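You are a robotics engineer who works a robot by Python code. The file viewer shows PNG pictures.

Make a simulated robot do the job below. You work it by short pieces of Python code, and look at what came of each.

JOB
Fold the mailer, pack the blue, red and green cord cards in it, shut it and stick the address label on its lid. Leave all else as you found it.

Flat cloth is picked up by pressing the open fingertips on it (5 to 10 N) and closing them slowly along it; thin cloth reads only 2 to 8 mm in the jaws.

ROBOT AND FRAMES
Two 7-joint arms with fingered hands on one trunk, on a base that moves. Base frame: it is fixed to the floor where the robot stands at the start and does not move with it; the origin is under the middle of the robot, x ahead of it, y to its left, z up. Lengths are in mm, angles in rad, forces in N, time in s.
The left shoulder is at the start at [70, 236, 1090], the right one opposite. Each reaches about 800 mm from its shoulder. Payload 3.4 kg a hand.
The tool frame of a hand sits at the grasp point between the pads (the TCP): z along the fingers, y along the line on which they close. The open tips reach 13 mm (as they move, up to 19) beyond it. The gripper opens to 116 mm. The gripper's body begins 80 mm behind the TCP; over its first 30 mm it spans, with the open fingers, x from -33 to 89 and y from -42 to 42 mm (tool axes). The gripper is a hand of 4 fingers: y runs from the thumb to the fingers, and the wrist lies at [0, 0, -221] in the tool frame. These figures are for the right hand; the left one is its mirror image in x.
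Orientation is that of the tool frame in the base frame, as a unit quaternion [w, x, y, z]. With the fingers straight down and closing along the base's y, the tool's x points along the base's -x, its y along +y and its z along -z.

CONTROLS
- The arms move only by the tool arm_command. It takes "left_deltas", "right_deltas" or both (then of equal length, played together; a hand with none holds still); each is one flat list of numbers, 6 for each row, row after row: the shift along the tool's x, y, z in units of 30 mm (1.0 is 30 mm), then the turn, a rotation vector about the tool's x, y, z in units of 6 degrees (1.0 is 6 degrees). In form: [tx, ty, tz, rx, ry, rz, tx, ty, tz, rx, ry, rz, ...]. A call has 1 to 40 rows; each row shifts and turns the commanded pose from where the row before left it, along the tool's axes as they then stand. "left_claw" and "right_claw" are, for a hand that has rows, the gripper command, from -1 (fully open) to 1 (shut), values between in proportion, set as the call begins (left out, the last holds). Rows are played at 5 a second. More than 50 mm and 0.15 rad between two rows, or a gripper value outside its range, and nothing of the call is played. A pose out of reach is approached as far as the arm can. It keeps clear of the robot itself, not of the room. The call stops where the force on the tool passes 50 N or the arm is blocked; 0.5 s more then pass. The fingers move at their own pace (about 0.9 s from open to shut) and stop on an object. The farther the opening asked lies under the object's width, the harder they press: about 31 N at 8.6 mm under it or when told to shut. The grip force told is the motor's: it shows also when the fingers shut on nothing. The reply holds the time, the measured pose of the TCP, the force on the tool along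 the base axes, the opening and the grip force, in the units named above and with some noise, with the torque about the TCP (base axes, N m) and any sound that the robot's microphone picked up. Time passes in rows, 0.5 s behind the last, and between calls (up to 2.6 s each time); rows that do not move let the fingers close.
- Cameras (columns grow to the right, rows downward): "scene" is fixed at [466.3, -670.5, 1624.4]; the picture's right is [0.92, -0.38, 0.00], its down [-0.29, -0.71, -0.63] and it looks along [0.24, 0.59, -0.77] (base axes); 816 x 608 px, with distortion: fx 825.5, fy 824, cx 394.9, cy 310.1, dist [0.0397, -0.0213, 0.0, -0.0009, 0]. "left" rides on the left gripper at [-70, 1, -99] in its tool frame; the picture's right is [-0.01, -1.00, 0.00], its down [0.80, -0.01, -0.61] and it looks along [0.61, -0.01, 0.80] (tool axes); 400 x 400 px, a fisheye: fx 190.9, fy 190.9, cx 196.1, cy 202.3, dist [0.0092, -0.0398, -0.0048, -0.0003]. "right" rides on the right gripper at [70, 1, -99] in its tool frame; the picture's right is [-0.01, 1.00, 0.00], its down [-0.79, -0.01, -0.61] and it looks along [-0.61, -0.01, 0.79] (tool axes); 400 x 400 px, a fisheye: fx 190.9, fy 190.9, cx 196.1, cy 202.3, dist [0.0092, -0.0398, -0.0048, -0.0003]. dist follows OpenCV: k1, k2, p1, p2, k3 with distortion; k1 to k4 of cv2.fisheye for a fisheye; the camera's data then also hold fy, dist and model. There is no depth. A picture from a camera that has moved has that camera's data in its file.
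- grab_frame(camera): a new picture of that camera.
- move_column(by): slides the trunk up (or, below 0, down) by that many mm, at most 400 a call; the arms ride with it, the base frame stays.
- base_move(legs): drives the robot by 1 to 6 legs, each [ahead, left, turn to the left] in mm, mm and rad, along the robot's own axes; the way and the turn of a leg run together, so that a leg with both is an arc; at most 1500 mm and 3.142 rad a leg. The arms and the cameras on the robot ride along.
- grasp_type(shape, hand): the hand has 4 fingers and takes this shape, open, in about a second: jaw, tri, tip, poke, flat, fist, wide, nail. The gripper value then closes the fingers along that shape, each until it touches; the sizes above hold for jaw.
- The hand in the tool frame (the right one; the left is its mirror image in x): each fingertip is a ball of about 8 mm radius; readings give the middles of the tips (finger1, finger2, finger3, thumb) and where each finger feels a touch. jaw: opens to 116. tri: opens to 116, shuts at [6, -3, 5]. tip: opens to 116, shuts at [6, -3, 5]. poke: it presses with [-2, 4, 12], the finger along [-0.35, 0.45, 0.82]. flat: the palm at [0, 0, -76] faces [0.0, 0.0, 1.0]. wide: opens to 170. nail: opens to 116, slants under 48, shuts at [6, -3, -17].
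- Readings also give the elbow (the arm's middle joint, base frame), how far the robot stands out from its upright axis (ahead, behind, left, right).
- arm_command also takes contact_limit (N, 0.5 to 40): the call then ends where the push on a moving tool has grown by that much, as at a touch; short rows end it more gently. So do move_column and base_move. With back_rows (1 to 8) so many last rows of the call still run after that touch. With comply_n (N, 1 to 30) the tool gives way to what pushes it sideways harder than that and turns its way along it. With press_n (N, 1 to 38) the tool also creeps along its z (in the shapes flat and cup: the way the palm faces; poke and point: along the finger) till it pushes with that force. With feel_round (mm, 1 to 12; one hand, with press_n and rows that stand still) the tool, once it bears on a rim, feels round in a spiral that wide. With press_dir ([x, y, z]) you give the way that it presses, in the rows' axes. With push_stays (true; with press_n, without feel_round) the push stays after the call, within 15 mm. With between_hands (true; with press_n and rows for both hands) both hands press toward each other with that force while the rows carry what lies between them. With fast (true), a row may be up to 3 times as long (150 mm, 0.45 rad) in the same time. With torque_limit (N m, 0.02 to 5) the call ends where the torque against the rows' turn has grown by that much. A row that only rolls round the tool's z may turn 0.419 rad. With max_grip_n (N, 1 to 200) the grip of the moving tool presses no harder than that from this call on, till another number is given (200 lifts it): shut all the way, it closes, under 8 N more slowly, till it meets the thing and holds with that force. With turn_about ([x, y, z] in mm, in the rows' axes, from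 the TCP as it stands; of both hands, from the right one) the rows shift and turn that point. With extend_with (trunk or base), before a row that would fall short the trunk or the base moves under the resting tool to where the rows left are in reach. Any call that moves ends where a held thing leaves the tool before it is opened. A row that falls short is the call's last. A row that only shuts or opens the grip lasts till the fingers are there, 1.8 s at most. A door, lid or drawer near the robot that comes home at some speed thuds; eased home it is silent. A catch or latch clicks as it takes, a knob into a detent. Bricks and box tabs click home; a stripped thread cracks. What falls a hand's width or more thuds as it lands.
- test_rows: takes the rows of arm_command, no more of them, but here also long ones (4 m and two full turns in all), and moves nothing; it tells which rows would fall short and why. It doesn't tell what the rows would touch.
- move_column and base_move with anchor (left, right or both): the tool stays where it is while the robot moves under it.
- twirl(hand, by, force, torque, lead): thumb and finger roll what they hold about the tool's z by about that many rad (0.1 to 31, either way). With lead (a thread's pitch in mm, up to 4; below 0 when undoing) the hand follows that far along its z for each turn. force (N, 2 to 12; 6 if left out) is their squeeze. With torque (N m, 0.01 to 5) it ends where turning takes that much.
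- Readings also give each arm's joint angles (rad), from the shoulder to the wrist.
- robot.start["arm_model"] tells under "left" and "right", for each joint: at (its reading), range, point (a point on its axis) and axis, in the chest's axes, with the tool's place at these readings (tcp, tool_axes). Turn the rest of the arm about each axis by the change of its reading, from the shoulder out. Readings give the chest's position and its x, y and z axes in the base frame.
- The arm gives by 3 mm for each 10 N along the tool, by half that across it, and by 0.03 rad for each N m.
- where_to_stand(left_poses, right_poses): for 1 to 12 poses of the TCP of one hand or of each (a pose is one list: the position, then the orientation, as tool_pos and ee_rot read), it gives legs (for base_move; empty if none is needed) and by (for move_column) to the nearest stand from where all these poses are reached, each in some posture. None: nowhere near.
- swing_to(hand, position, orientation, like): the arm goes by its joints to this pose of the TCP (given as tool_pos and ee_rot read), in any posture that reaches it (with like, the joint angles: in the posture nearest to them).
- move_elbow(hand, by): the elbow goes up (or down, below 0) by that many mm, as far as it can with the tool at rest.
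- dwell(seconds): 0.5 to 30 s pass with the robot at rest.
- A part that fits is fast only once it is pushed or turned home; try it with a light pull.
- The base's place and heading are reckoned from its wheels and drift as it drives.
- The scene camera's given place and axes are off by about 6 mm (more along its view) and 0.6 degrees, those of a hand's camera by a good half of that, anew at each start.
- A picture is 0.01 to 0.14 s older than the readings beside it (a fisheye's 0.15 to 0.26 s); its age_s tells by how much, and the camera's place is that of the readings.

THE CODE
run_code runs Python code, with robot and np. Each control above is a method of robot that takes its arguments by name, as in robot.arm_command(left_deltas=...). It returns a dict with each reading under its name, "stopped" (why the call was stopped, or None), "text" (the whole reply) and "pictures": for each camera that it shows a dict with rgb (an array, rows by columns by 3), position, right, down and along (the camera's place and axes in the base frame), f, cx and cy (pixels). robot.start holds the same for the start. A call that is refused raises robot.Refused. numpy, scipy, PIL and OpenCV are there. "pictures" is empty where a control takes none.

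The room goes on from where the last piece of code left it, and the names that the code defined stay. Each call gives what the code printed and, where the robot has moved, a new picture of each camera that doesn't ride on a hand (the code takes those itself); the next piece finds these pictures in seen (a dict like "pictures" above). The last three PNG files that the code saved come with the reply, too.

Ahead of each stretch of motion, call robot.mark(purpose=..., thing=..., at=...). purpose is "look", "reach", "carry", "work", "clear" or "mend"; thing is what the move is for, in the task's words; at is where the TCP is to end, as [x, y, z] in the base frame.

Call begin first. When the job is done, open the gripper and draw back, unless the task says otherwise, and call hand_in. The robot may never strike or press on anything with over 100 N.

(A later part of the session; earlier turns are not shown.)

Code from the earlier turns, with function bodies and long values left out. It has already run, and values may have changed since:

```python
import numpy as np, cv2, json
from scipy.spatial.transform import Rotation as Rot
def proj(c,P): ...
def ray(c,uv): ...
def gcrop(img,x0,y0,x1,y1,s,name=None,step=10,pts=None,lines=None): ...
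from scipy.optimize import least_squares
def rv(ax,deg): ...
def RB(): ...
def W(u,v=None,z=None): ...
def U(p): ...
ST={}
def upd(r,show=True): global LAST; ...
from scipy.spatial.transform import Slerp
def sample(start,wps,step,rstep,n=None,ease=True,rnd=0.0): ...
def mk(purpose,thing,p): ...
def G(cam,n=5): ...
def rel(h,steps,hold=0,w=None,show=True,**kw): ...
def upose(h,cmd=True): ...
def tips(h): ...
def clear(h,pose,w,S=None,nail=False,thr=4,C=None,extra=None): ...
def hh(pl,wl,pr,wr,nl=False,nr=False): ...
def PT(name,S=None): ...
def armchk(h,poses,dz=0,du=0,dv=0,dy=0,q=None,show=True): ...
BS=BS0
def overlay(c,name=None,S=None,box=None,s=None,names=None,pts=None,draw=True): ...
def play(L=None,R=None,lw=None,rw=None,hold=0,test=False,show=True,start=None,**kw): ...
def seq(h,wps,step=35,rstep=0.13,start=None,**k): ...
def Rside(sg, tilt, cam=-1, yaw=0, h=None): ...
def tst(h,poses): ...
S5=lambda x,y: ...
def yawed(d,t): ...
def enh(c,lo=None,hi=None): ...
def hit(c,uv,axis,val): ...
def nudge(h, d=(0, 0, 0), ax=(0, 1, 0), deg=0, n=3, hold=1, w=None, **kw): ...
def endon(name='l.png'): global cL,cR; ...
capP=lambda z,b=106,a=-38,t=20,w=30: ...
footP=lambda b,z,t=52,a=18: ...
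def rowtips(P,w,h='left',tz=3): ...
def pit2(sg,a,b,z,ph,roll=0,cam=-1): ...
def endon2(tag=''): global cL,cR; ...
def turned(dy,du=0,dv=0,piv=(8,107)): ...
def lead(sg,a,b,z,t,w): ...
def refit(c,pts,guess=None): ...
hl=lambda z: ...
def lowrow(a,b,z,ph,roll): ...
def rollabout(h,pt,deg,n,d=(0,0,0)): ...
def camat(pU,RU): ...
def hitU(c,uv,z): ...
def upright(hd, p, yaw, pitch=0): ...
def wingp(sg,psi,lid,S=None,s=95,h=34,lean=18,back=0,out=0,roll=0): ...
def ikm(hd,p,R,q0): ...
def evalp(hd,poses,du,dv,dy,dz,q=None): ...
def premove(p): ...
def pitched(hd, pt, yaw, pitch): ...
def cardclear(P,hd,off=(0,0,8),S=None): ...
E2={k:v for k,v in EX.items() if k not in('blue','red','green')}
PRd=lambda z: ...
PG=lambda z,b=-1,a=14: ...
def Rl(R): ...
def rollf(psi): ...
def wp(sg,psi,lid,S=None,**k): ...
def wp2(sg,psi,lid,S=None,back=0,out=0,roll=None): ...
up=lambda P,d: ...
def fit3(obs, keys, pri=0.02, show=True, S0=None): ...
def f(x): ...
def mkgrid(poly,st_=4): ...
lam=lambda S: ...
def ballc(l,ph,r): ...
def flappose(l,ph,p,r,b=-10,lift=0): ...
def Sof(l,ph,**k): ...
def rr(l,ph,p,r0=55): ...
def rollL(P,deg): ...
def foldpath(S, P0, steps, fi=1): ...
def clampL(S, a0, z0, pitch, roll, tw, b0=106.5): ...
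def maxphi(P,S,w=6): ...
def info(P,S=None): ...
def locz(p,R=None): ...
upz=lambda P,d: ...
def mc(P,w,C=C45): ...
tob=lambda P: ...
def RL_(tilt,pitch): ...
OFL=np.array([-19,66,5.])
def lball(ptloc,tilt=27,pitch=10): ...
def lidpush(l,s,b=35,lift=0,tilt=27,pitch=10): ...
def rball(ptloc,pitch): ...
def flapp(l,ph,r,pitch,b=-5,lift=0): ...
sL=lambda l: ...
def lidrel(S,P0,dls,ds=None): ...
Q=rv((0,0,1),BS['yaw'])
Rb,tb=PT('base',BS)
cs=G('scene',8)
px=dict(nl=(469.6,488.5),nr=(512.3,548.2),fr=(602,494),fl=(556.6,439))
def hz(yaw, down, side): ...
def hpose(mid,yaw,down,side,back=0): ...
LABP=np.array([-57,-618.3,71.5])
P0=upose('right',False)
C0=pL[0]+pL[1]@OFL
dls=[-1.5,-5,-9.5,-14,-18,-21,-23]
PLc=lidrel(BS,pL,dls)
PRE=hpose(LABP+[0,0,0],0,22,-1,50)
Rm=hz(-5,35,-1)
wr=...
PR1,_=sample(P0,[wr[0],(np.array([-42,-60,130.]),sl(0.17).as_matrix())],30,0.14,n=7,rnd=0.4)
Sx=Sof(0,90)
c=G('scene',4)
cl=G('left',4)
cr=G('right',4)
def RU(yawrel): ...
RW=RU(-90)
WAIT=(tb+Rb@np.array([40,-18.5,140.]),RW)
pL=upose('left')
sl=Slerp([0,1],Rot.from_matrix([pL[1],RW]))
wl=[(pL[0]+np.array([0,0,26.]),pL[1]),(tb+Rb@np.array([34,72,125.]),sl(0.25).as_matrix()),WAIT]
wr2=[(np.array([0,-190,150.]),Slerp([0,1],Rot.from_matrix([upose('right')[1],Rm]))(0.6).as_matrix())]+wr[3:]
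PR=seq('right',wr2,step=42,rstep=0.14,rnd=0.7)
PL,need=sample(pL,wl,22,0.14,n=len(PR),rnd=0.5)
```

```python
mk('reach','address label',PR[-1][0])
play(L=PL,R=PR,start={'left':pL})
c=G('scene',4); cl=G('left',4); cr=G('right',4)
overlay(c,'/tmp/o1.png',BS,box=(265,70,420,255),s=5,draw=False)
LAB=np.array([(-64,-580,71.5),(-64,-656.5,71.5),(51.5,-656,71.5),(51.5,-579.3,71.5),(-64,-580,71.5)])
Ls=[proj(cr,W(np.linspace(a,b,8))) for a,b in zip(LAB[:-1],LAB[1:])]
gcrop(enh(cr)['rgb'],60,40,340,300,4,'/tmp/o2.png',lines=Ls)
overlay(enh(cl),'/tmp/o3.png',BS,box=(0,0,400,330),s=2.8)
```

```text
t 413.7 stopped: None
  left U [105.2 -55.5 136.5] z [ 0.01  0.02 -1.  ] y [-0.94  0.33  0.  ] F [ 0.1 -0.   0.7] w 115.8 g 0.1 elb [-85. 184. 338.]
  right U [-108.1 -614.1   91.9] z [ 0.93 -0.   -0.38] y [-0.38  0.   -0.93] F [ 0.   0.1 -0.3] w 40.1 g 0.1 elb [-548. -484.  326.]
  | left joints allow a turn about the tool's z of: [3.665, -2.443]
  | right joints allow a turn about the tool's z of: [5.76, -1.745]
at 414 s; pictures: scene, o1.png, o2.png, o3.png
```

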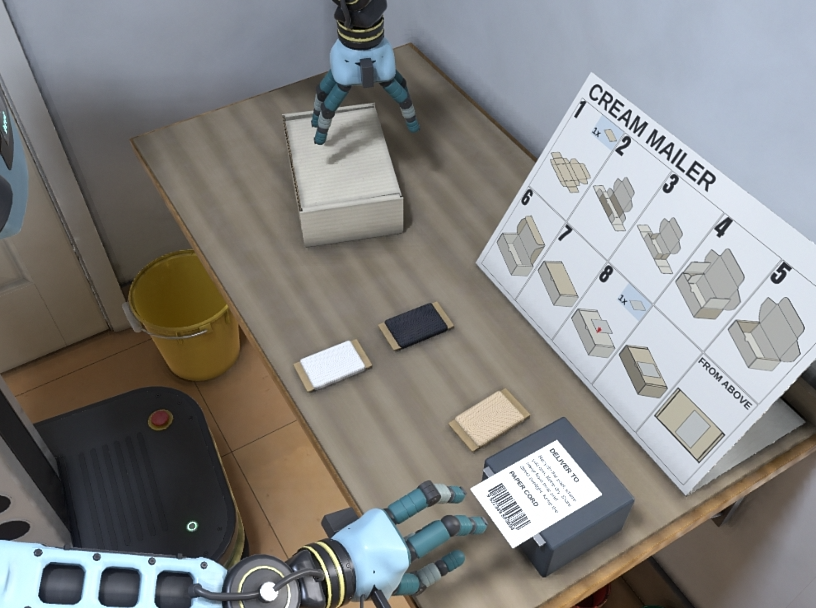

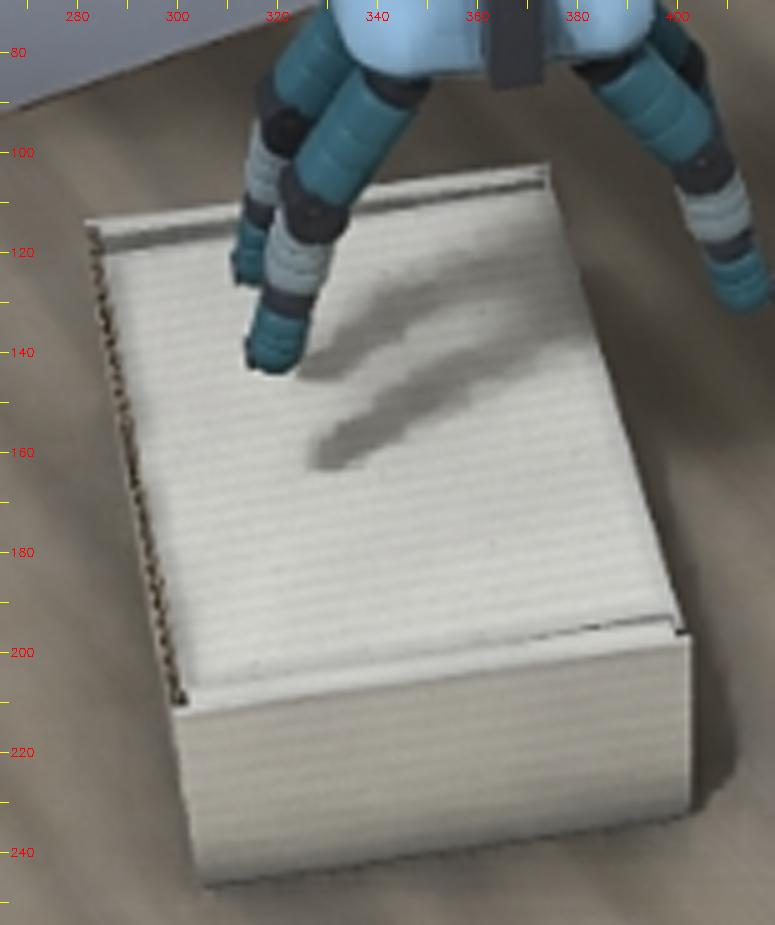

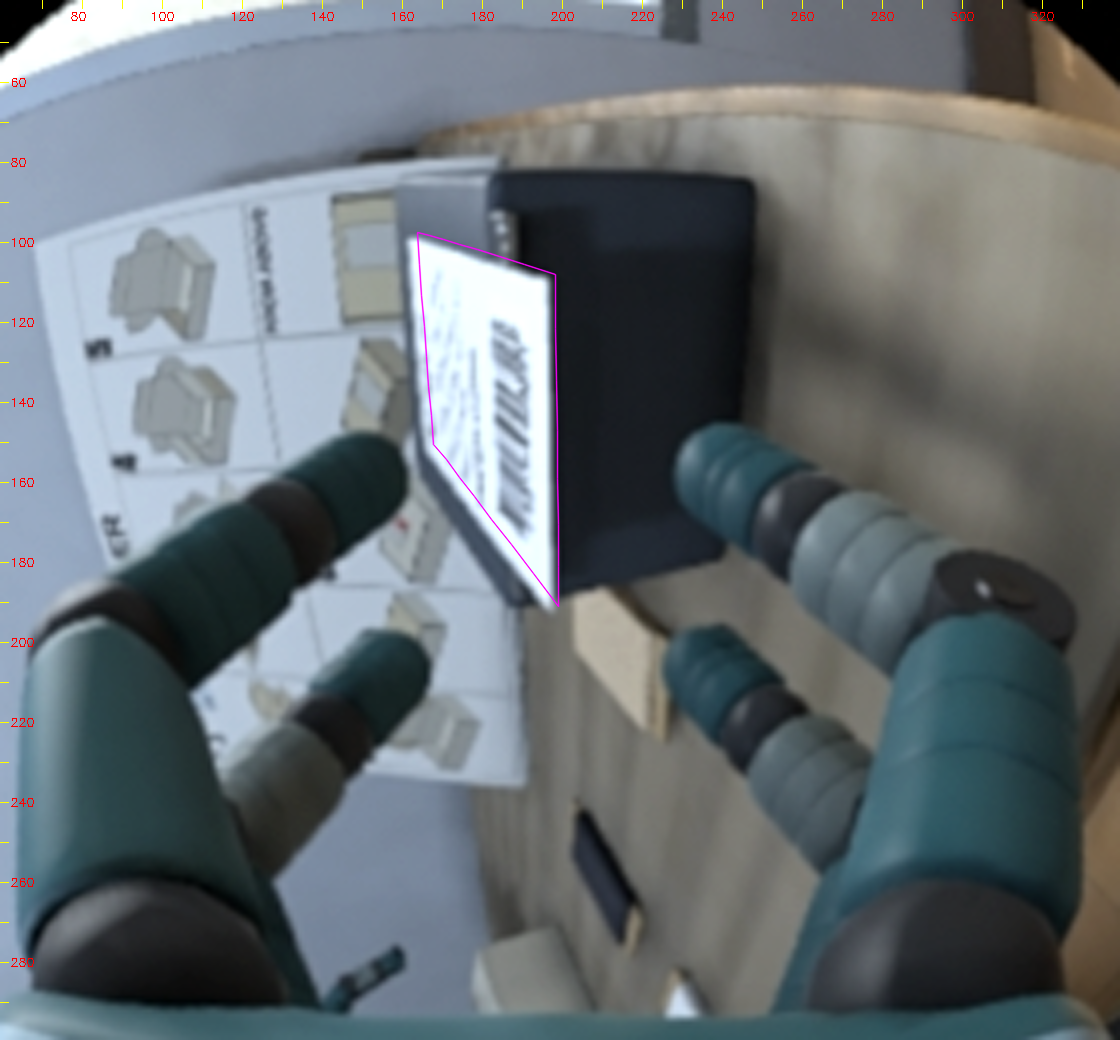

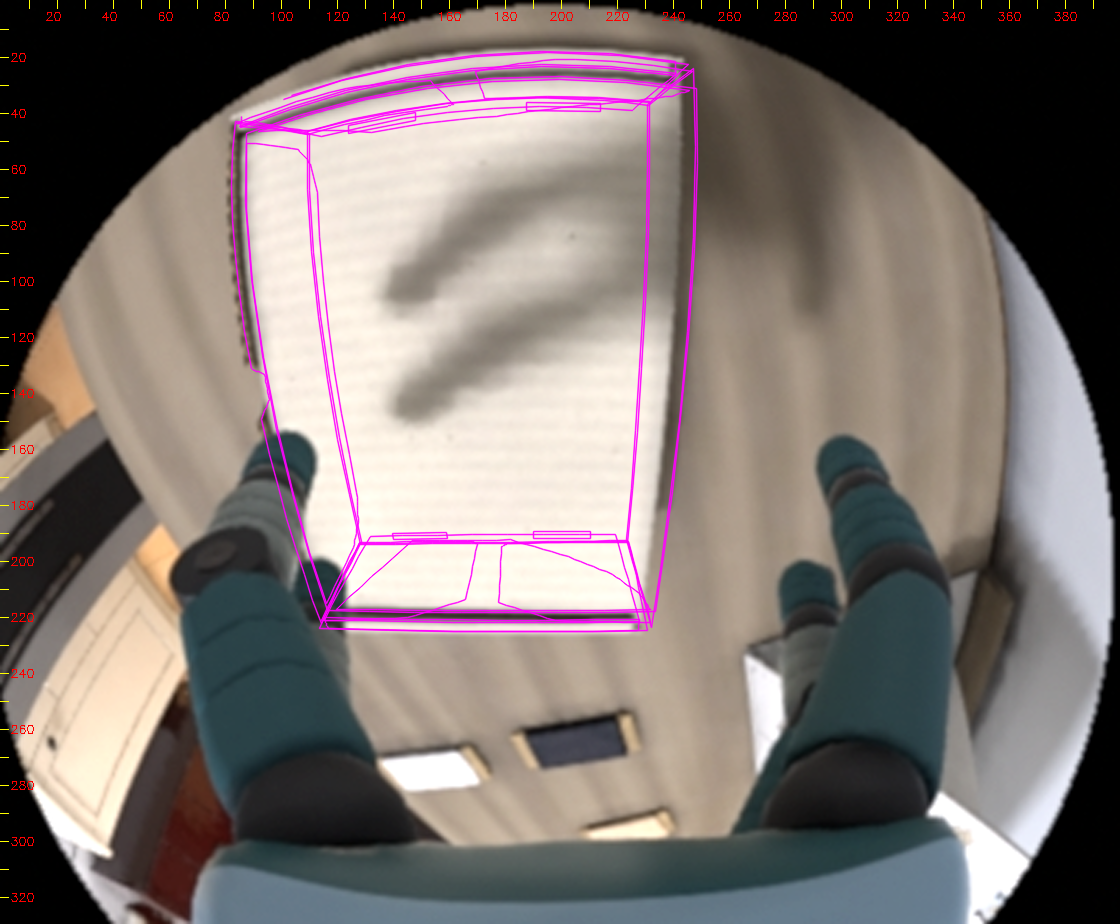

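```python
LC=np.array([(-57.8,38.3,0),(-57.8,-38.3,0),(57.8,-38.3,0),(57.8,38.3,0)])
def fitlab(obs,x0,free=(0,1,2,3),show=True):
    x0=np.array(x0,float); free=list(free)
    def Pw(x): return (rv((0,0,1),x[3])@rv((0,1,0),x[4])@rv((1,0,0),x[5])@LC.T).T+x[:3]
    def f(y):
        x=x0.copy(); x[free]=y; P=W(Pw(x)); r=[]
        for c_1,q,i,wt in obs:
            d=ray(c_1,q); e=P[i]-c_1['position']; r+=list(wt*(e-d*(e@d)))
        return np.array(r)
    s=least_squares(f,x0[free]); x=x0.copy(); x[free]=s.x
    if show: print(x.round(1),np.linalg.norm(s.fun.reshape(-1,3),axis=1).round(1))
    return x,Pw(x)
oR=[(cr,(198.3,192),0,1),(cr,(196.8,109),1,1),(cr,(161.3,98.5),2,1),(cr,(165.5,152),3,1)]
oS=[(cs,px[k],i,1) for i,k in enumerate(('nl','nr','fr','fl'))]
x,_=fitlab(oR,[-6,-618,71.5,0,0,0]); x,P=fitlab(oR+oS,[-6,-618,71.5,0,0,0])
# where the scene camera sees the fingertips against the readings
overlay(c,'/tmp/o1.png',BS,box=(400,460,540,608),s=6,draw=False,pts=tips('right'))
print(tips('right').round(1))
```

```text
[  -8.2 -617.8   74.5    0.7    0.     0. ] [1.4 1.2 0.8 1.3]
[  -7.6 -618.3   74.2    0.5    0.     0. ] [1.  1.4 1.2 1.8 1.1 0.4 0.8 0.8]
[[-114.1 -632.6   63.9]
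 [-113.  -595.5   63.9]
 [ -93.6 -594.9  116.3]
 [ -93.2 -632.5  116.4]]
at 414 s; pictures: o1.png
```

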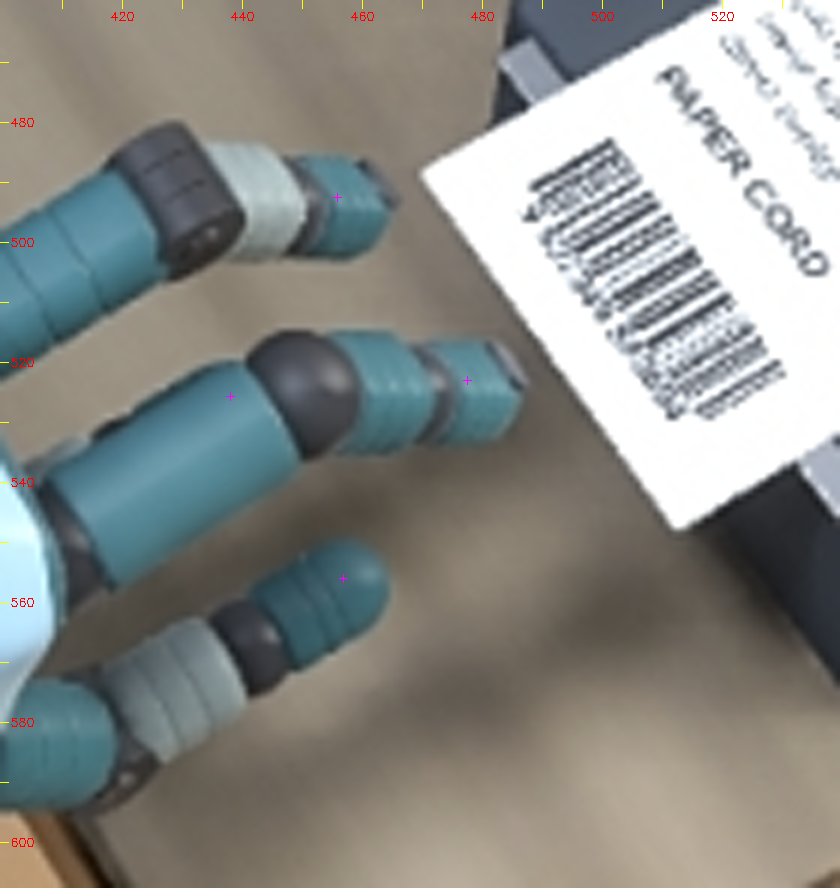

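```python
r=upd(robot.dwell(seconds=0.5),show=False); print(upose('right')[0].round(1),upose('left')[0].round(1))
LABP=np.array([-57.5,-618.3,73.0]); GPk=hpose(LABP,0.3,22,-1)
PR=seq('right',[GPk],step=16)
mk('reach','address label',GPk[0])
play(R=PR,hold=1)
c=G('scene',3); cr=G('right',3)
overlay(c,'/tmp/o1.png',BS,box=(430,430,620,608),s=5,draw=False,pts=tips('right'))
gcrop(enh(cr)['rgb'],60,40,340,300,3.6,'/tmp/o2.png')
print(tips('right').round(1))
```

```text
[-108.1 -614.2   91.8] [105.2 -55.5 136.4]
t 415.9 stopped: None
  left U [105.3 -55.4 136.3] z [ 0.01  0.02 -1.  ] y [-0.94  0.33  0.  ] F [-1.   0.  -0.5] w 115.8 g 0.0 elb [-86. 185. 338.]
  right U [ -61.3 -622.    75.5] z [ 0.92  0.01 -0.38] y [-0.38 -0.   -0.92] F [ 0.9  0.7 -0.6] w 40.1 g 0.1 elb [-470. -523.  367.]
  | right joints allow a turn about the tool's z of: [5.585, -0.349]
[[ -67.3 -640.6   47.6]
 [ -66.5 -603.5   47.4]
 [ -46.8 -602.6   99.8]
 [ -46.1 -640.2  100. ]]
at 416 s; pictures: scene, o1.png, o2.png
```

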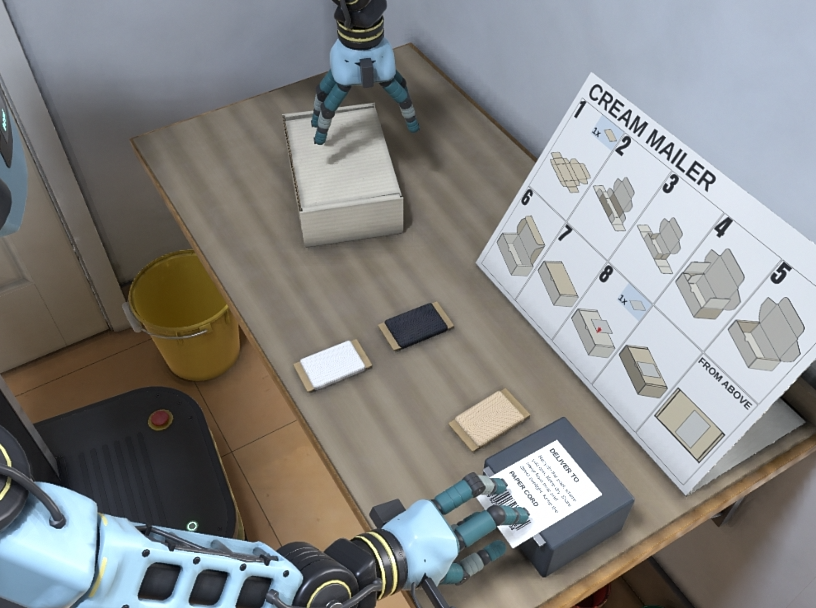

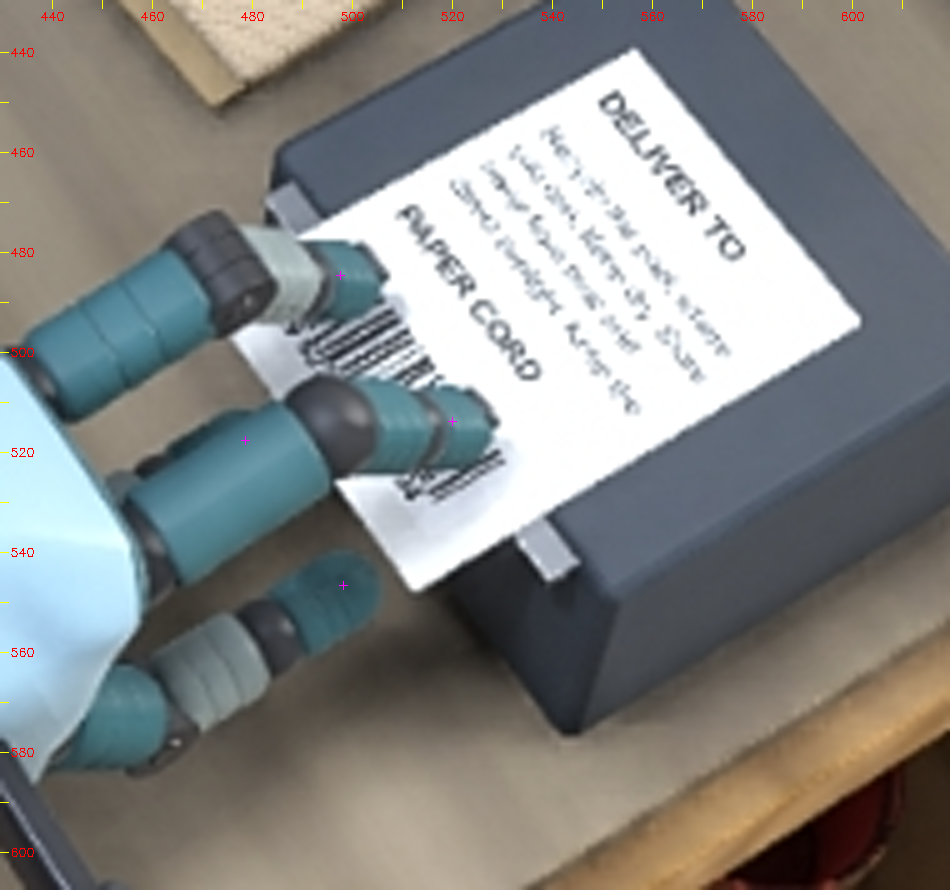

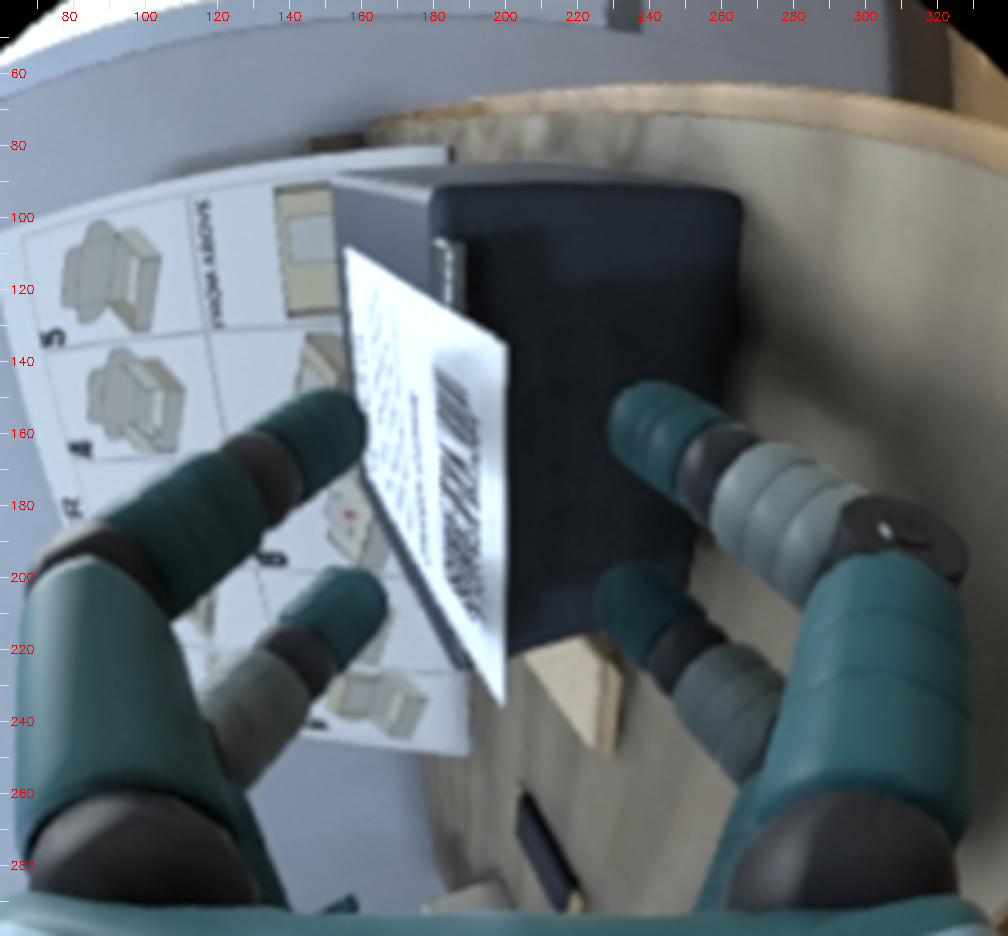

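```python
oR=[(cr,(199.8,236),0,1),(cr,(200.5,135),1,1),(cr,(155.5,108),2,1)]
x,P=fitlab(oR,[-7.6,-618,73,0,0,0],free=(0,1,2)); x,P=fitlab(oR+oS,[-7.6,-618,73,0,0,0])
p,R=upose('right',False); mid=p+5*R[:,2]; print('mid',mid.round(1),'depth',(mid[0]-P[:2,0].mean()).round(1))
d=np.array([P[:2,0].mean()+8.5-mid[0],(x[1]-mid[1])*0.7,0.0]); print(d.round(1))
mk('reach','address label',p+d)
rel('right',[d],hold=6,w=0,max_grip_n=6)
c=G('scene',3); cr=G('right',3)
overlay(c,'/tmp/o1.png',BS,box=(430,430,620,608),s=5,draw=False,pts=tips('right'))
gcrop(enh(cr)['rgb'],60,40,340,300,3.6,'/tmp/o2.png')
print(tips('right').round(1))
```

```text
[  -5.2 -618.3   72.2    0.     0.     0. ] [0.3 0.8 1.1]
[  -6.6 -618.5   72.6    0.5    0.     0. ] [1.  0.5 0.8 0.3 0.4 0.7 0.2]
mid [ -56.7 -621.9   73.6] depth 7.7
[0.8 2.4 0. ]
t 417.8 stopped: None
  left U [105.1 -55.5 136.6] z [ 0.01  0.02 -1.  ] y [-0.94  0.33  0.  ] F [ 0.   0.1 -0.6] w 115.8 g 0.1 elb [-86. 185. 338.]
  right U [ -59.6 -619.9   74.7] z [ 0.93  0.01 -0.38] y [-0.38 -0.   -0.93] F [ 0.8 -0.   0.8] w 0.0 g 5.8 elb [-470. -523.  367.]
  | left_mean force: [0.09, 0.2, -0.07]
  | right_mean force: [0.02, 0.07, 0.55]
  | right_touch: [[18.5, -1.4, 2.2], [-18.1, 0.1, 3.3], [-18.6, -3.2, 7.7], [19.0, -2.7, 8.2]]
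  | right joints allow a turn about the tool's z of: [5.585, -0.349]
[[ -56.5 -638.9   67.4]
 [ -57.  -600.3   67.4]
 [ -51.9 -600.3   81.2]
 [ -51.2 -639.3   82.3]]
at 418 s; pictures: scene, o1.png, o2.png
```

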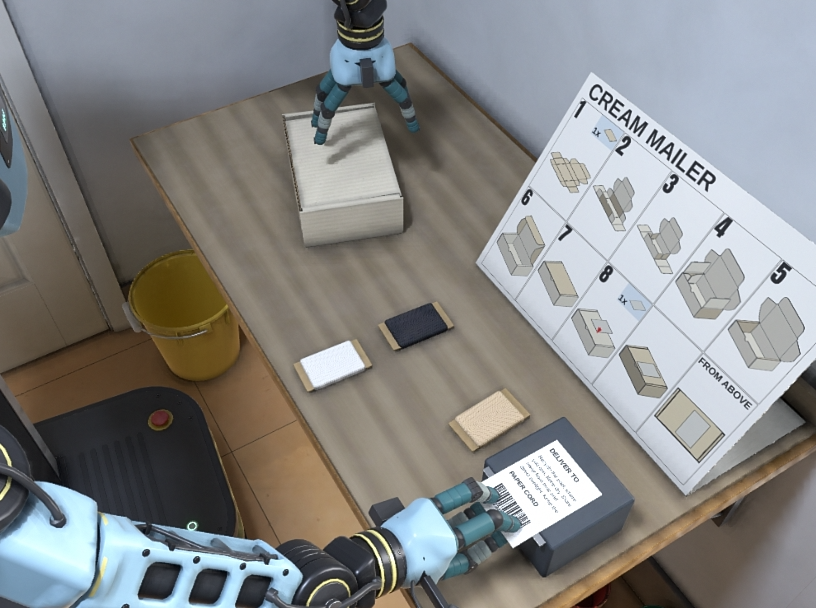

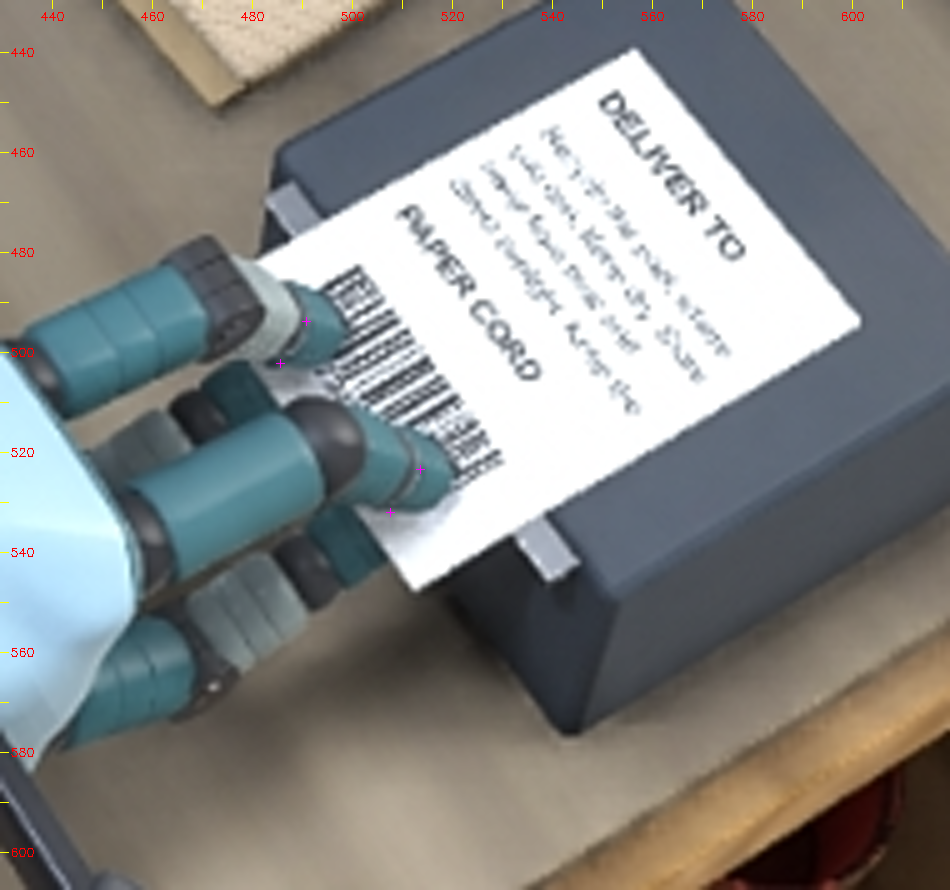

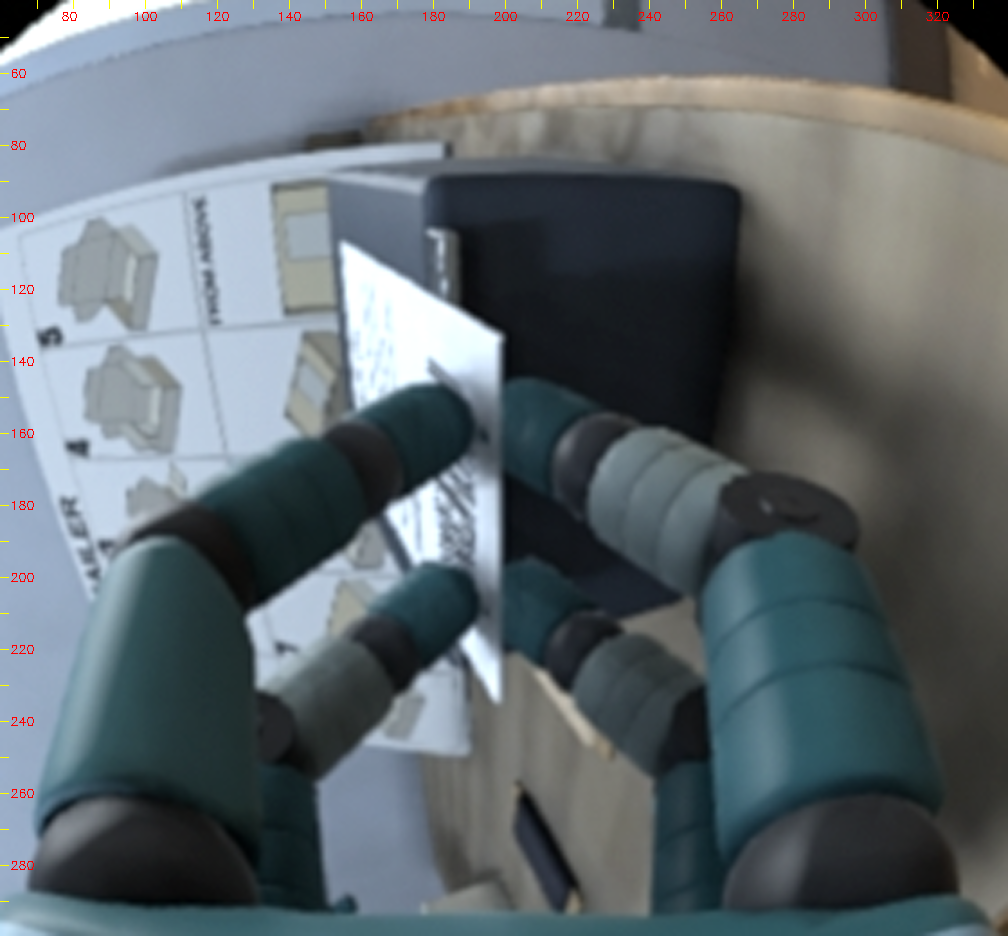

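```python
steps=[(-2,0,2),(-3,0,4),(-4,0,6),(-5,0,10),(-5,0,14),(-4,0,14)]
mk('carry','address label',upose('right')[0]+np.sum(steps,0))
rel('right',steps,max_grip_n=8)
c=G('scene',3); cr=G('right',3)
overlay(c,'/tmp/o1.png',BS,box=(420,400,640,608),s=4.6,draw=False,pts=tips('right'))
gcrop(enh(cr)['rgb'],60,40,340,300,3.6,'/tmp/o2.png')
print(tips('right').round(1))
```

```text
t 419.7 stopped: None
  left U [105.5 -55.5 136.3] z [ 0.01  0.02 -1.  ] y [-0.94  0.33  0.  ] F [-0.6 -0.2  0.9] w 115.8 g 0.1 elb [-88. 183. 338.]
  right U [ -81.6 -618.7  125.4] z [ 0.93  0.01 -0.37] y [-0.37 -0.01 -0.93] F [-0.3  0.5 -1.2] w 0.3 g 8.2 elb [-511. -512.  389.]
  | right_touch: [[19.7, -1.8, 3.9], [-18.5, -2.8, 4.3], [-18.8, -2.6, 4.8], [18.8, -2.8, 3.5]]
  | right joints allow a turn about the tool's z of: [5.76, -1.92]
[[ -79.1 -638.   120.2]
 [ -79.3 -600.3  119.8]
 [ -74.6 -599.2  131.7]
 [ -74.3 -637.8  131.6]]
at 420 s; pictures: scene, o1.png, o2.png
```

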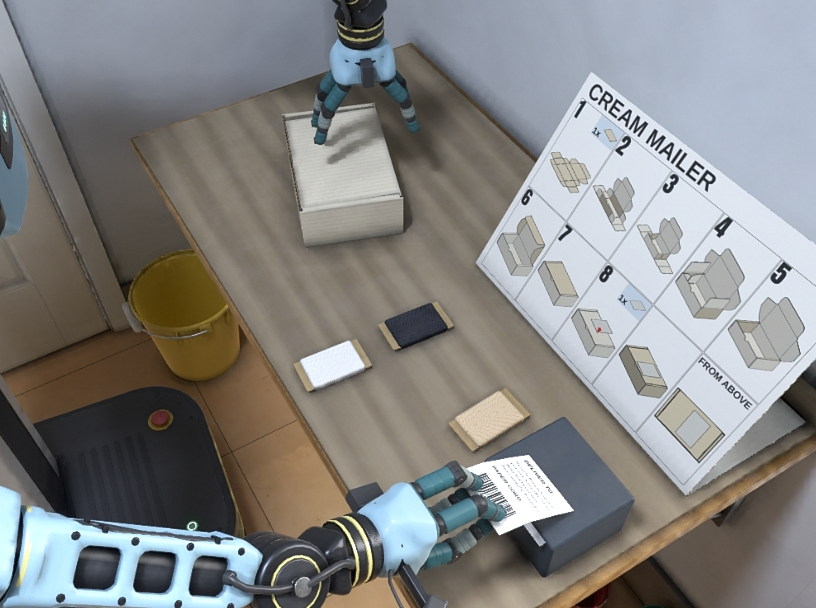

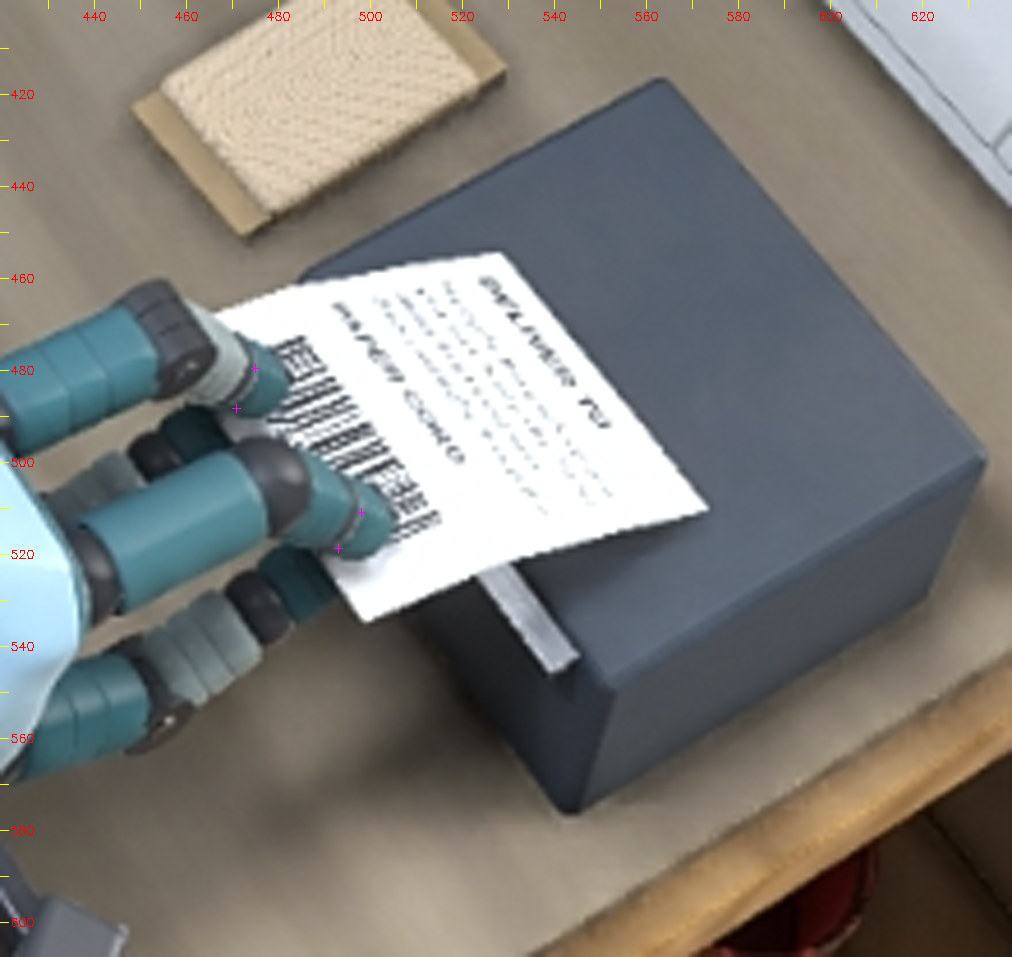

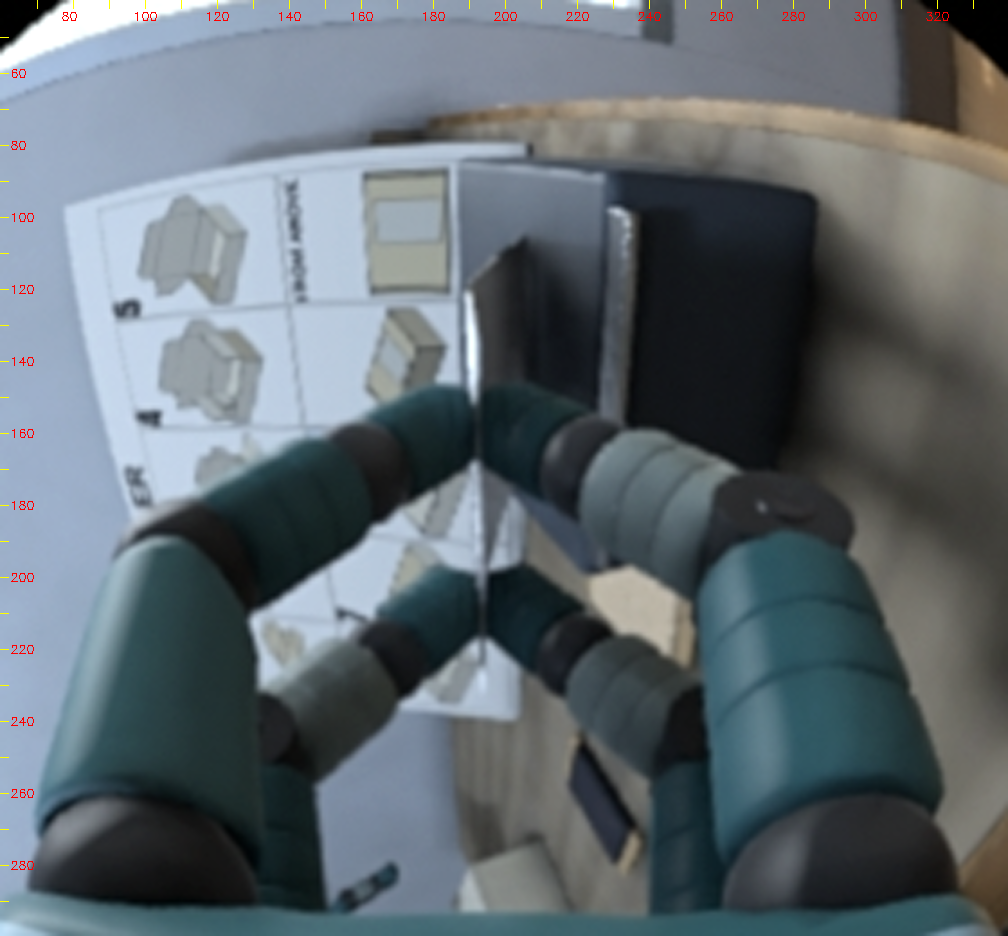

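```python
def tri(obs):
    A=np.zeros((3,3)); b=np.zeros(3)
    for c_1,q in obs:
        d=ray(c_1,q); M=np.eye(3)-np.outer(d,d); A+=M; b+=M@c_1['position']
    X=np.linalg.solve(A,b); return U(X),[round(float(np.linalg.norm(np.cross(X-c_1['position'],ray(c_1,q)))),1) for c_1,q in obs]
p,R=upose('right',False); mid=p+5*R[:,2]
FR,e=tri([(c,(573.5,510.3)),(cr,(205.5,105.5))]); print(FR.round(1),e,(FR-mid).round(1),((FR-p)@R).round(1))
print(hitU(c,(528.5,454.3),FR[2]).round(1),hitU(c,(499,534.5),mid[2]+3).round(1))
Q=rv((0,0,1),BS['yaw']); Rb,tb=PT('base',BS)
def rl(a,H,down,b=-18.5): return hpose(tb+Rb@np.array([a,b,67.5+H]),BS['yaw'],down,-1)
HV=rl(-36,68,22)
wr=[hpose((-62,-560,152),0,22,-1),hpose((15,-390,156),-4,24,-1),hpose((32,-230,150),-11,24,-1),hpose((28,-120,142),-17,22,-1),HV]
PR=seq('right',wr,step=38,rstep=0.12,rnd=0.8)
WT=(tb+Rb@np.array([42,-18.5,140.]),RU(-90))
for P in PR: print(P[0].round(),clear('right',P,2,BS,thr=25,extra=E2)[:1],hh(WT,6,P,2))
print(len(PR),tst('right',PR+[rl(-45,24,30)])); q=armchk('right',PR[::2]+[rl(-45,24,30)])
for dn,H in((22,26),(26,24),(30,22),(30,24)): print(dn,H,clear('right',rl(-46,H,dn),2,BS,thr=8)[:3],clear('right',rl(-46,H+4,dn),12,BS,thr=8)[:1])
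```

```text
[  12.7 -655.7   75.1] [0.7, 0.7] [ 89.6 -37.  -48.4] [ 37.6  11.6 106. ]
[  11.9 -580.3   75.1] [ -85.6 -656.2  126.5]
[ -78. -603.  133.] [] (504.5, 'f3m')
[ -69. -571.  147.] [] (470.0, 'f3m')
[ -57. -538.  154.] [] (434.6, 'f3m')
[ -42. -505.  155.] [] (398.6, 'f3m')
[ -27. -472.  156.] [] (362.5, 'f3m')
[ -12. -439.  157.] [] (326.5, 'f3m')
[   2. -406.  158.] [] (290.3, 'bbox')
[  12. -372.  157.] [] (254.1, 'bbox')
[  16. -336.  156.] [] (218.7, 'f3p')
[  20. -300.  155.] [] (183.4, 'f3p')
[  24. -264.  153.] [] (148.8, 'f3p')
[  26. -228.  152.] [] (116.0, 'f3p')
[  26. -192.  149.] [] (87.9, 'f3p')
[  25. -156.  147.] [] (64.2, 'f3m')
[  25. -119.  144.] [] (34.9, 'f3m')
[ 26. -83. 142.] [] (17.6, 'f3m')
[ 29. -47. 140.] [] (26.7, 'thd')
[ 30. -29. 138.] [] (27.9, 'f3d')
18 every row is in reach
  e 0.0 [ 1.49  1.94 -2.09  1.76  0.55  0.32 -2.35] elb [-516. -510.  389.] wr [-283. -604.  216.]
  e 0.0 [ 1.7   2.03 -2.18  2.03  0.54  0.04 -2.41] elb [-535. -499.  368.] wr [-262. -537.  238.]
  e 0.0 [ 2.11  2.07 -2.51  2.19  0.32 -0.28 -2.3 ] elb [-525. -493.  317.] wr [-231. -465.  243.]
  e 0.0 [ 2.01  1.69 -2.57  2.29 -0.22 -0.61 -1.51] elb [-446. -527.  368.] wr [-200. -393.  247.]
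  e 0.0 [ 1.83  1.29 -2.46  2.35 -0.22 -1.01 -1.24] elb [-344. -523.  399.] wr [-185. -313.  246.]
  e 0.0 [ 1.68  0.93 -2.29  2.33 -0.06 -1.35 -1.13] elb [-253. -482.  397.] wr [-176. -230.  243.]
  e 0.0 [ 1.54  0.6  -2.14  2.23  0.08 -1.62 -1.07] elb [-188. -417.  374.] wr [-172. -146.  237.]
  e 0.0 [ 1.42  0.29 -2.02  2.04  0.17 -1.82 -1.05] elb [-153. -340.  344.] wr [-172.  -60.  227.]
  e 0.0 [ 1.34  0.03 -1.95  1.79  0.22 -1.88 -1.07] elb [-145. -268.  325.] wr [-166.   19.  222.]
  e 0.0 [ 1.26 -0.03 -1.92  1.67  0.28 -1.79 -1.08] elb [-151. -252.  303.] wr [-159.   37.  206.]
22 26 [(1.8, 'F', 'f1m'), (2.4, 'T', 'f1m'), (2.4, 'T', 'f2m')] [(2.7, 'F', 'f1m')]
26 24 [(2.1, 'F', 'f1m'), (2.2, 'T', 'f2m'), (2.2, 'lid', 'f1m')] [(3.1, 'F', 'f1m')]
30 22 [(2.0, 'T', 'f2m'), (2.0, 'lid', 'f1m'), (2.1, 'T', 'f1m')] [(3.2, 'F', 'f1m')]
30 24 [(4.0, 'T', 'f1m'), (4.0, 'T', 'f2m'), (4.0, 'lid', 'f1m')] [(5.2, 'F', 'f1m')]
at 420 s; pictures: scene
```

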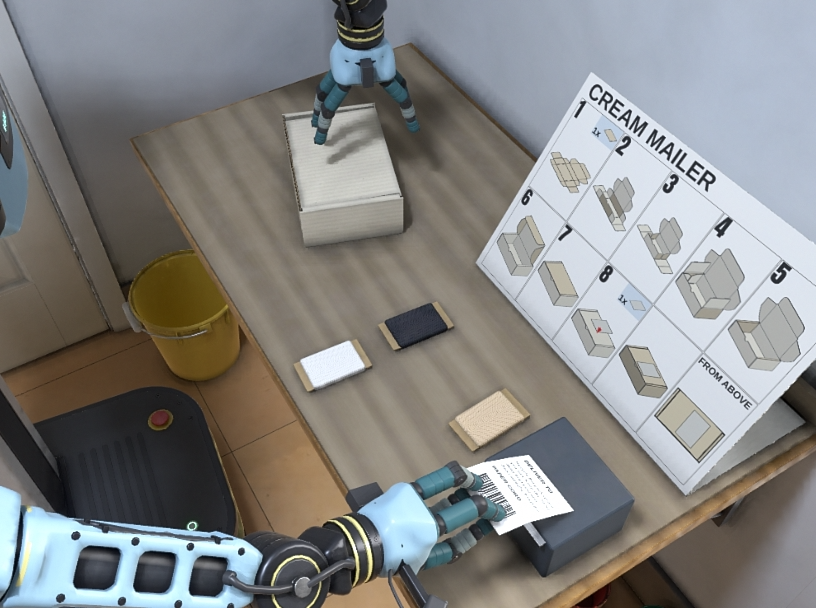

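```python
wr=[hpose((-62,-560,152),0,22,-1),hpose((12,-390,156),-4,24,-1),hpose((22,-240,150),-11,24,-1),hpose((16,-125,143),-17,22,-1),HV]
PR=seq('right',wr,step=36,rstep=0.12,rnd=0.8)
WT=(tb+Rb@np.array([44,-18.5,138.]),RU(-90))
print(min(hh(WT,6,P,2) for P in PR),tst('right',PR))
PL=seq('left',[WT],step=2)
mk('carry','address label',HV[0])
play(L=PL,R=PR,lw=6,hold=2)
c=G('scene',4); cl=G('left',4); cr=G('right',4)
TG=np.array([(-57.8,19.8,67.5),(-57.8,-56.8,67.5),(57.8,-56.8,67.5),(57.8,19.8,67.5),(-57.8,19.8,67.5)])@Rb.T+tb
def lv(cc): return [proj(cc,W(np.linspace(a,b,8))) for a,b in zip(TG[:-1],TG[1:])]
gcrop(c['rgb'],265,70,425,255,5.5,'/tmp/o1.png',lines=lv(c))
gcrop(enh(cl)['rgb'],20,0,330,280,3.6,'/tmp/o2.png',lines=lv(cl))
gcrop(enh(cr)['rgb'],80,40,340,300,3.6,'/tmp/o3.png',lines=lv(cr))
```

```text
(22.8, 'f3d') every row is in reach
t 424.5 stopped: None
  left U [108.9 -55.9 140.1] z [ 0.   -0.01 -1.  ] y [-0.94  0.33 -0.01] F [-0.2 -0.3 -0.4] w 6.2 g 0.2 elb [-83. 181. 344.]
  right U [ 31.9 -29.  137.7] z [ 0.87 -0.31 -0.38] y [-0.36  0.12 -0.92] F [-0.1  0.4 -0.6] w 0.4 g 7.7 elb [-152. -255.  304.]
  | left_mean force: [0.13, -0.32, -0.02]
  | right_mean force: [0.53, 0.55, -0.14]
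  | right_touch: [[19.3, -2.3, 4.2], [-19.3, -1.2, 4.1], [-18.3, -2.0, 4.1], [19.1, -2.0, 3.8]]
  | left joints allow a turn about the tool's z of: [3.665, -2.443]
  | right joints allow a turn about the tool's z of: [4.538, -2.269]
at 425 s; pictures: scene, o1.png, o2.png, o3.png
```

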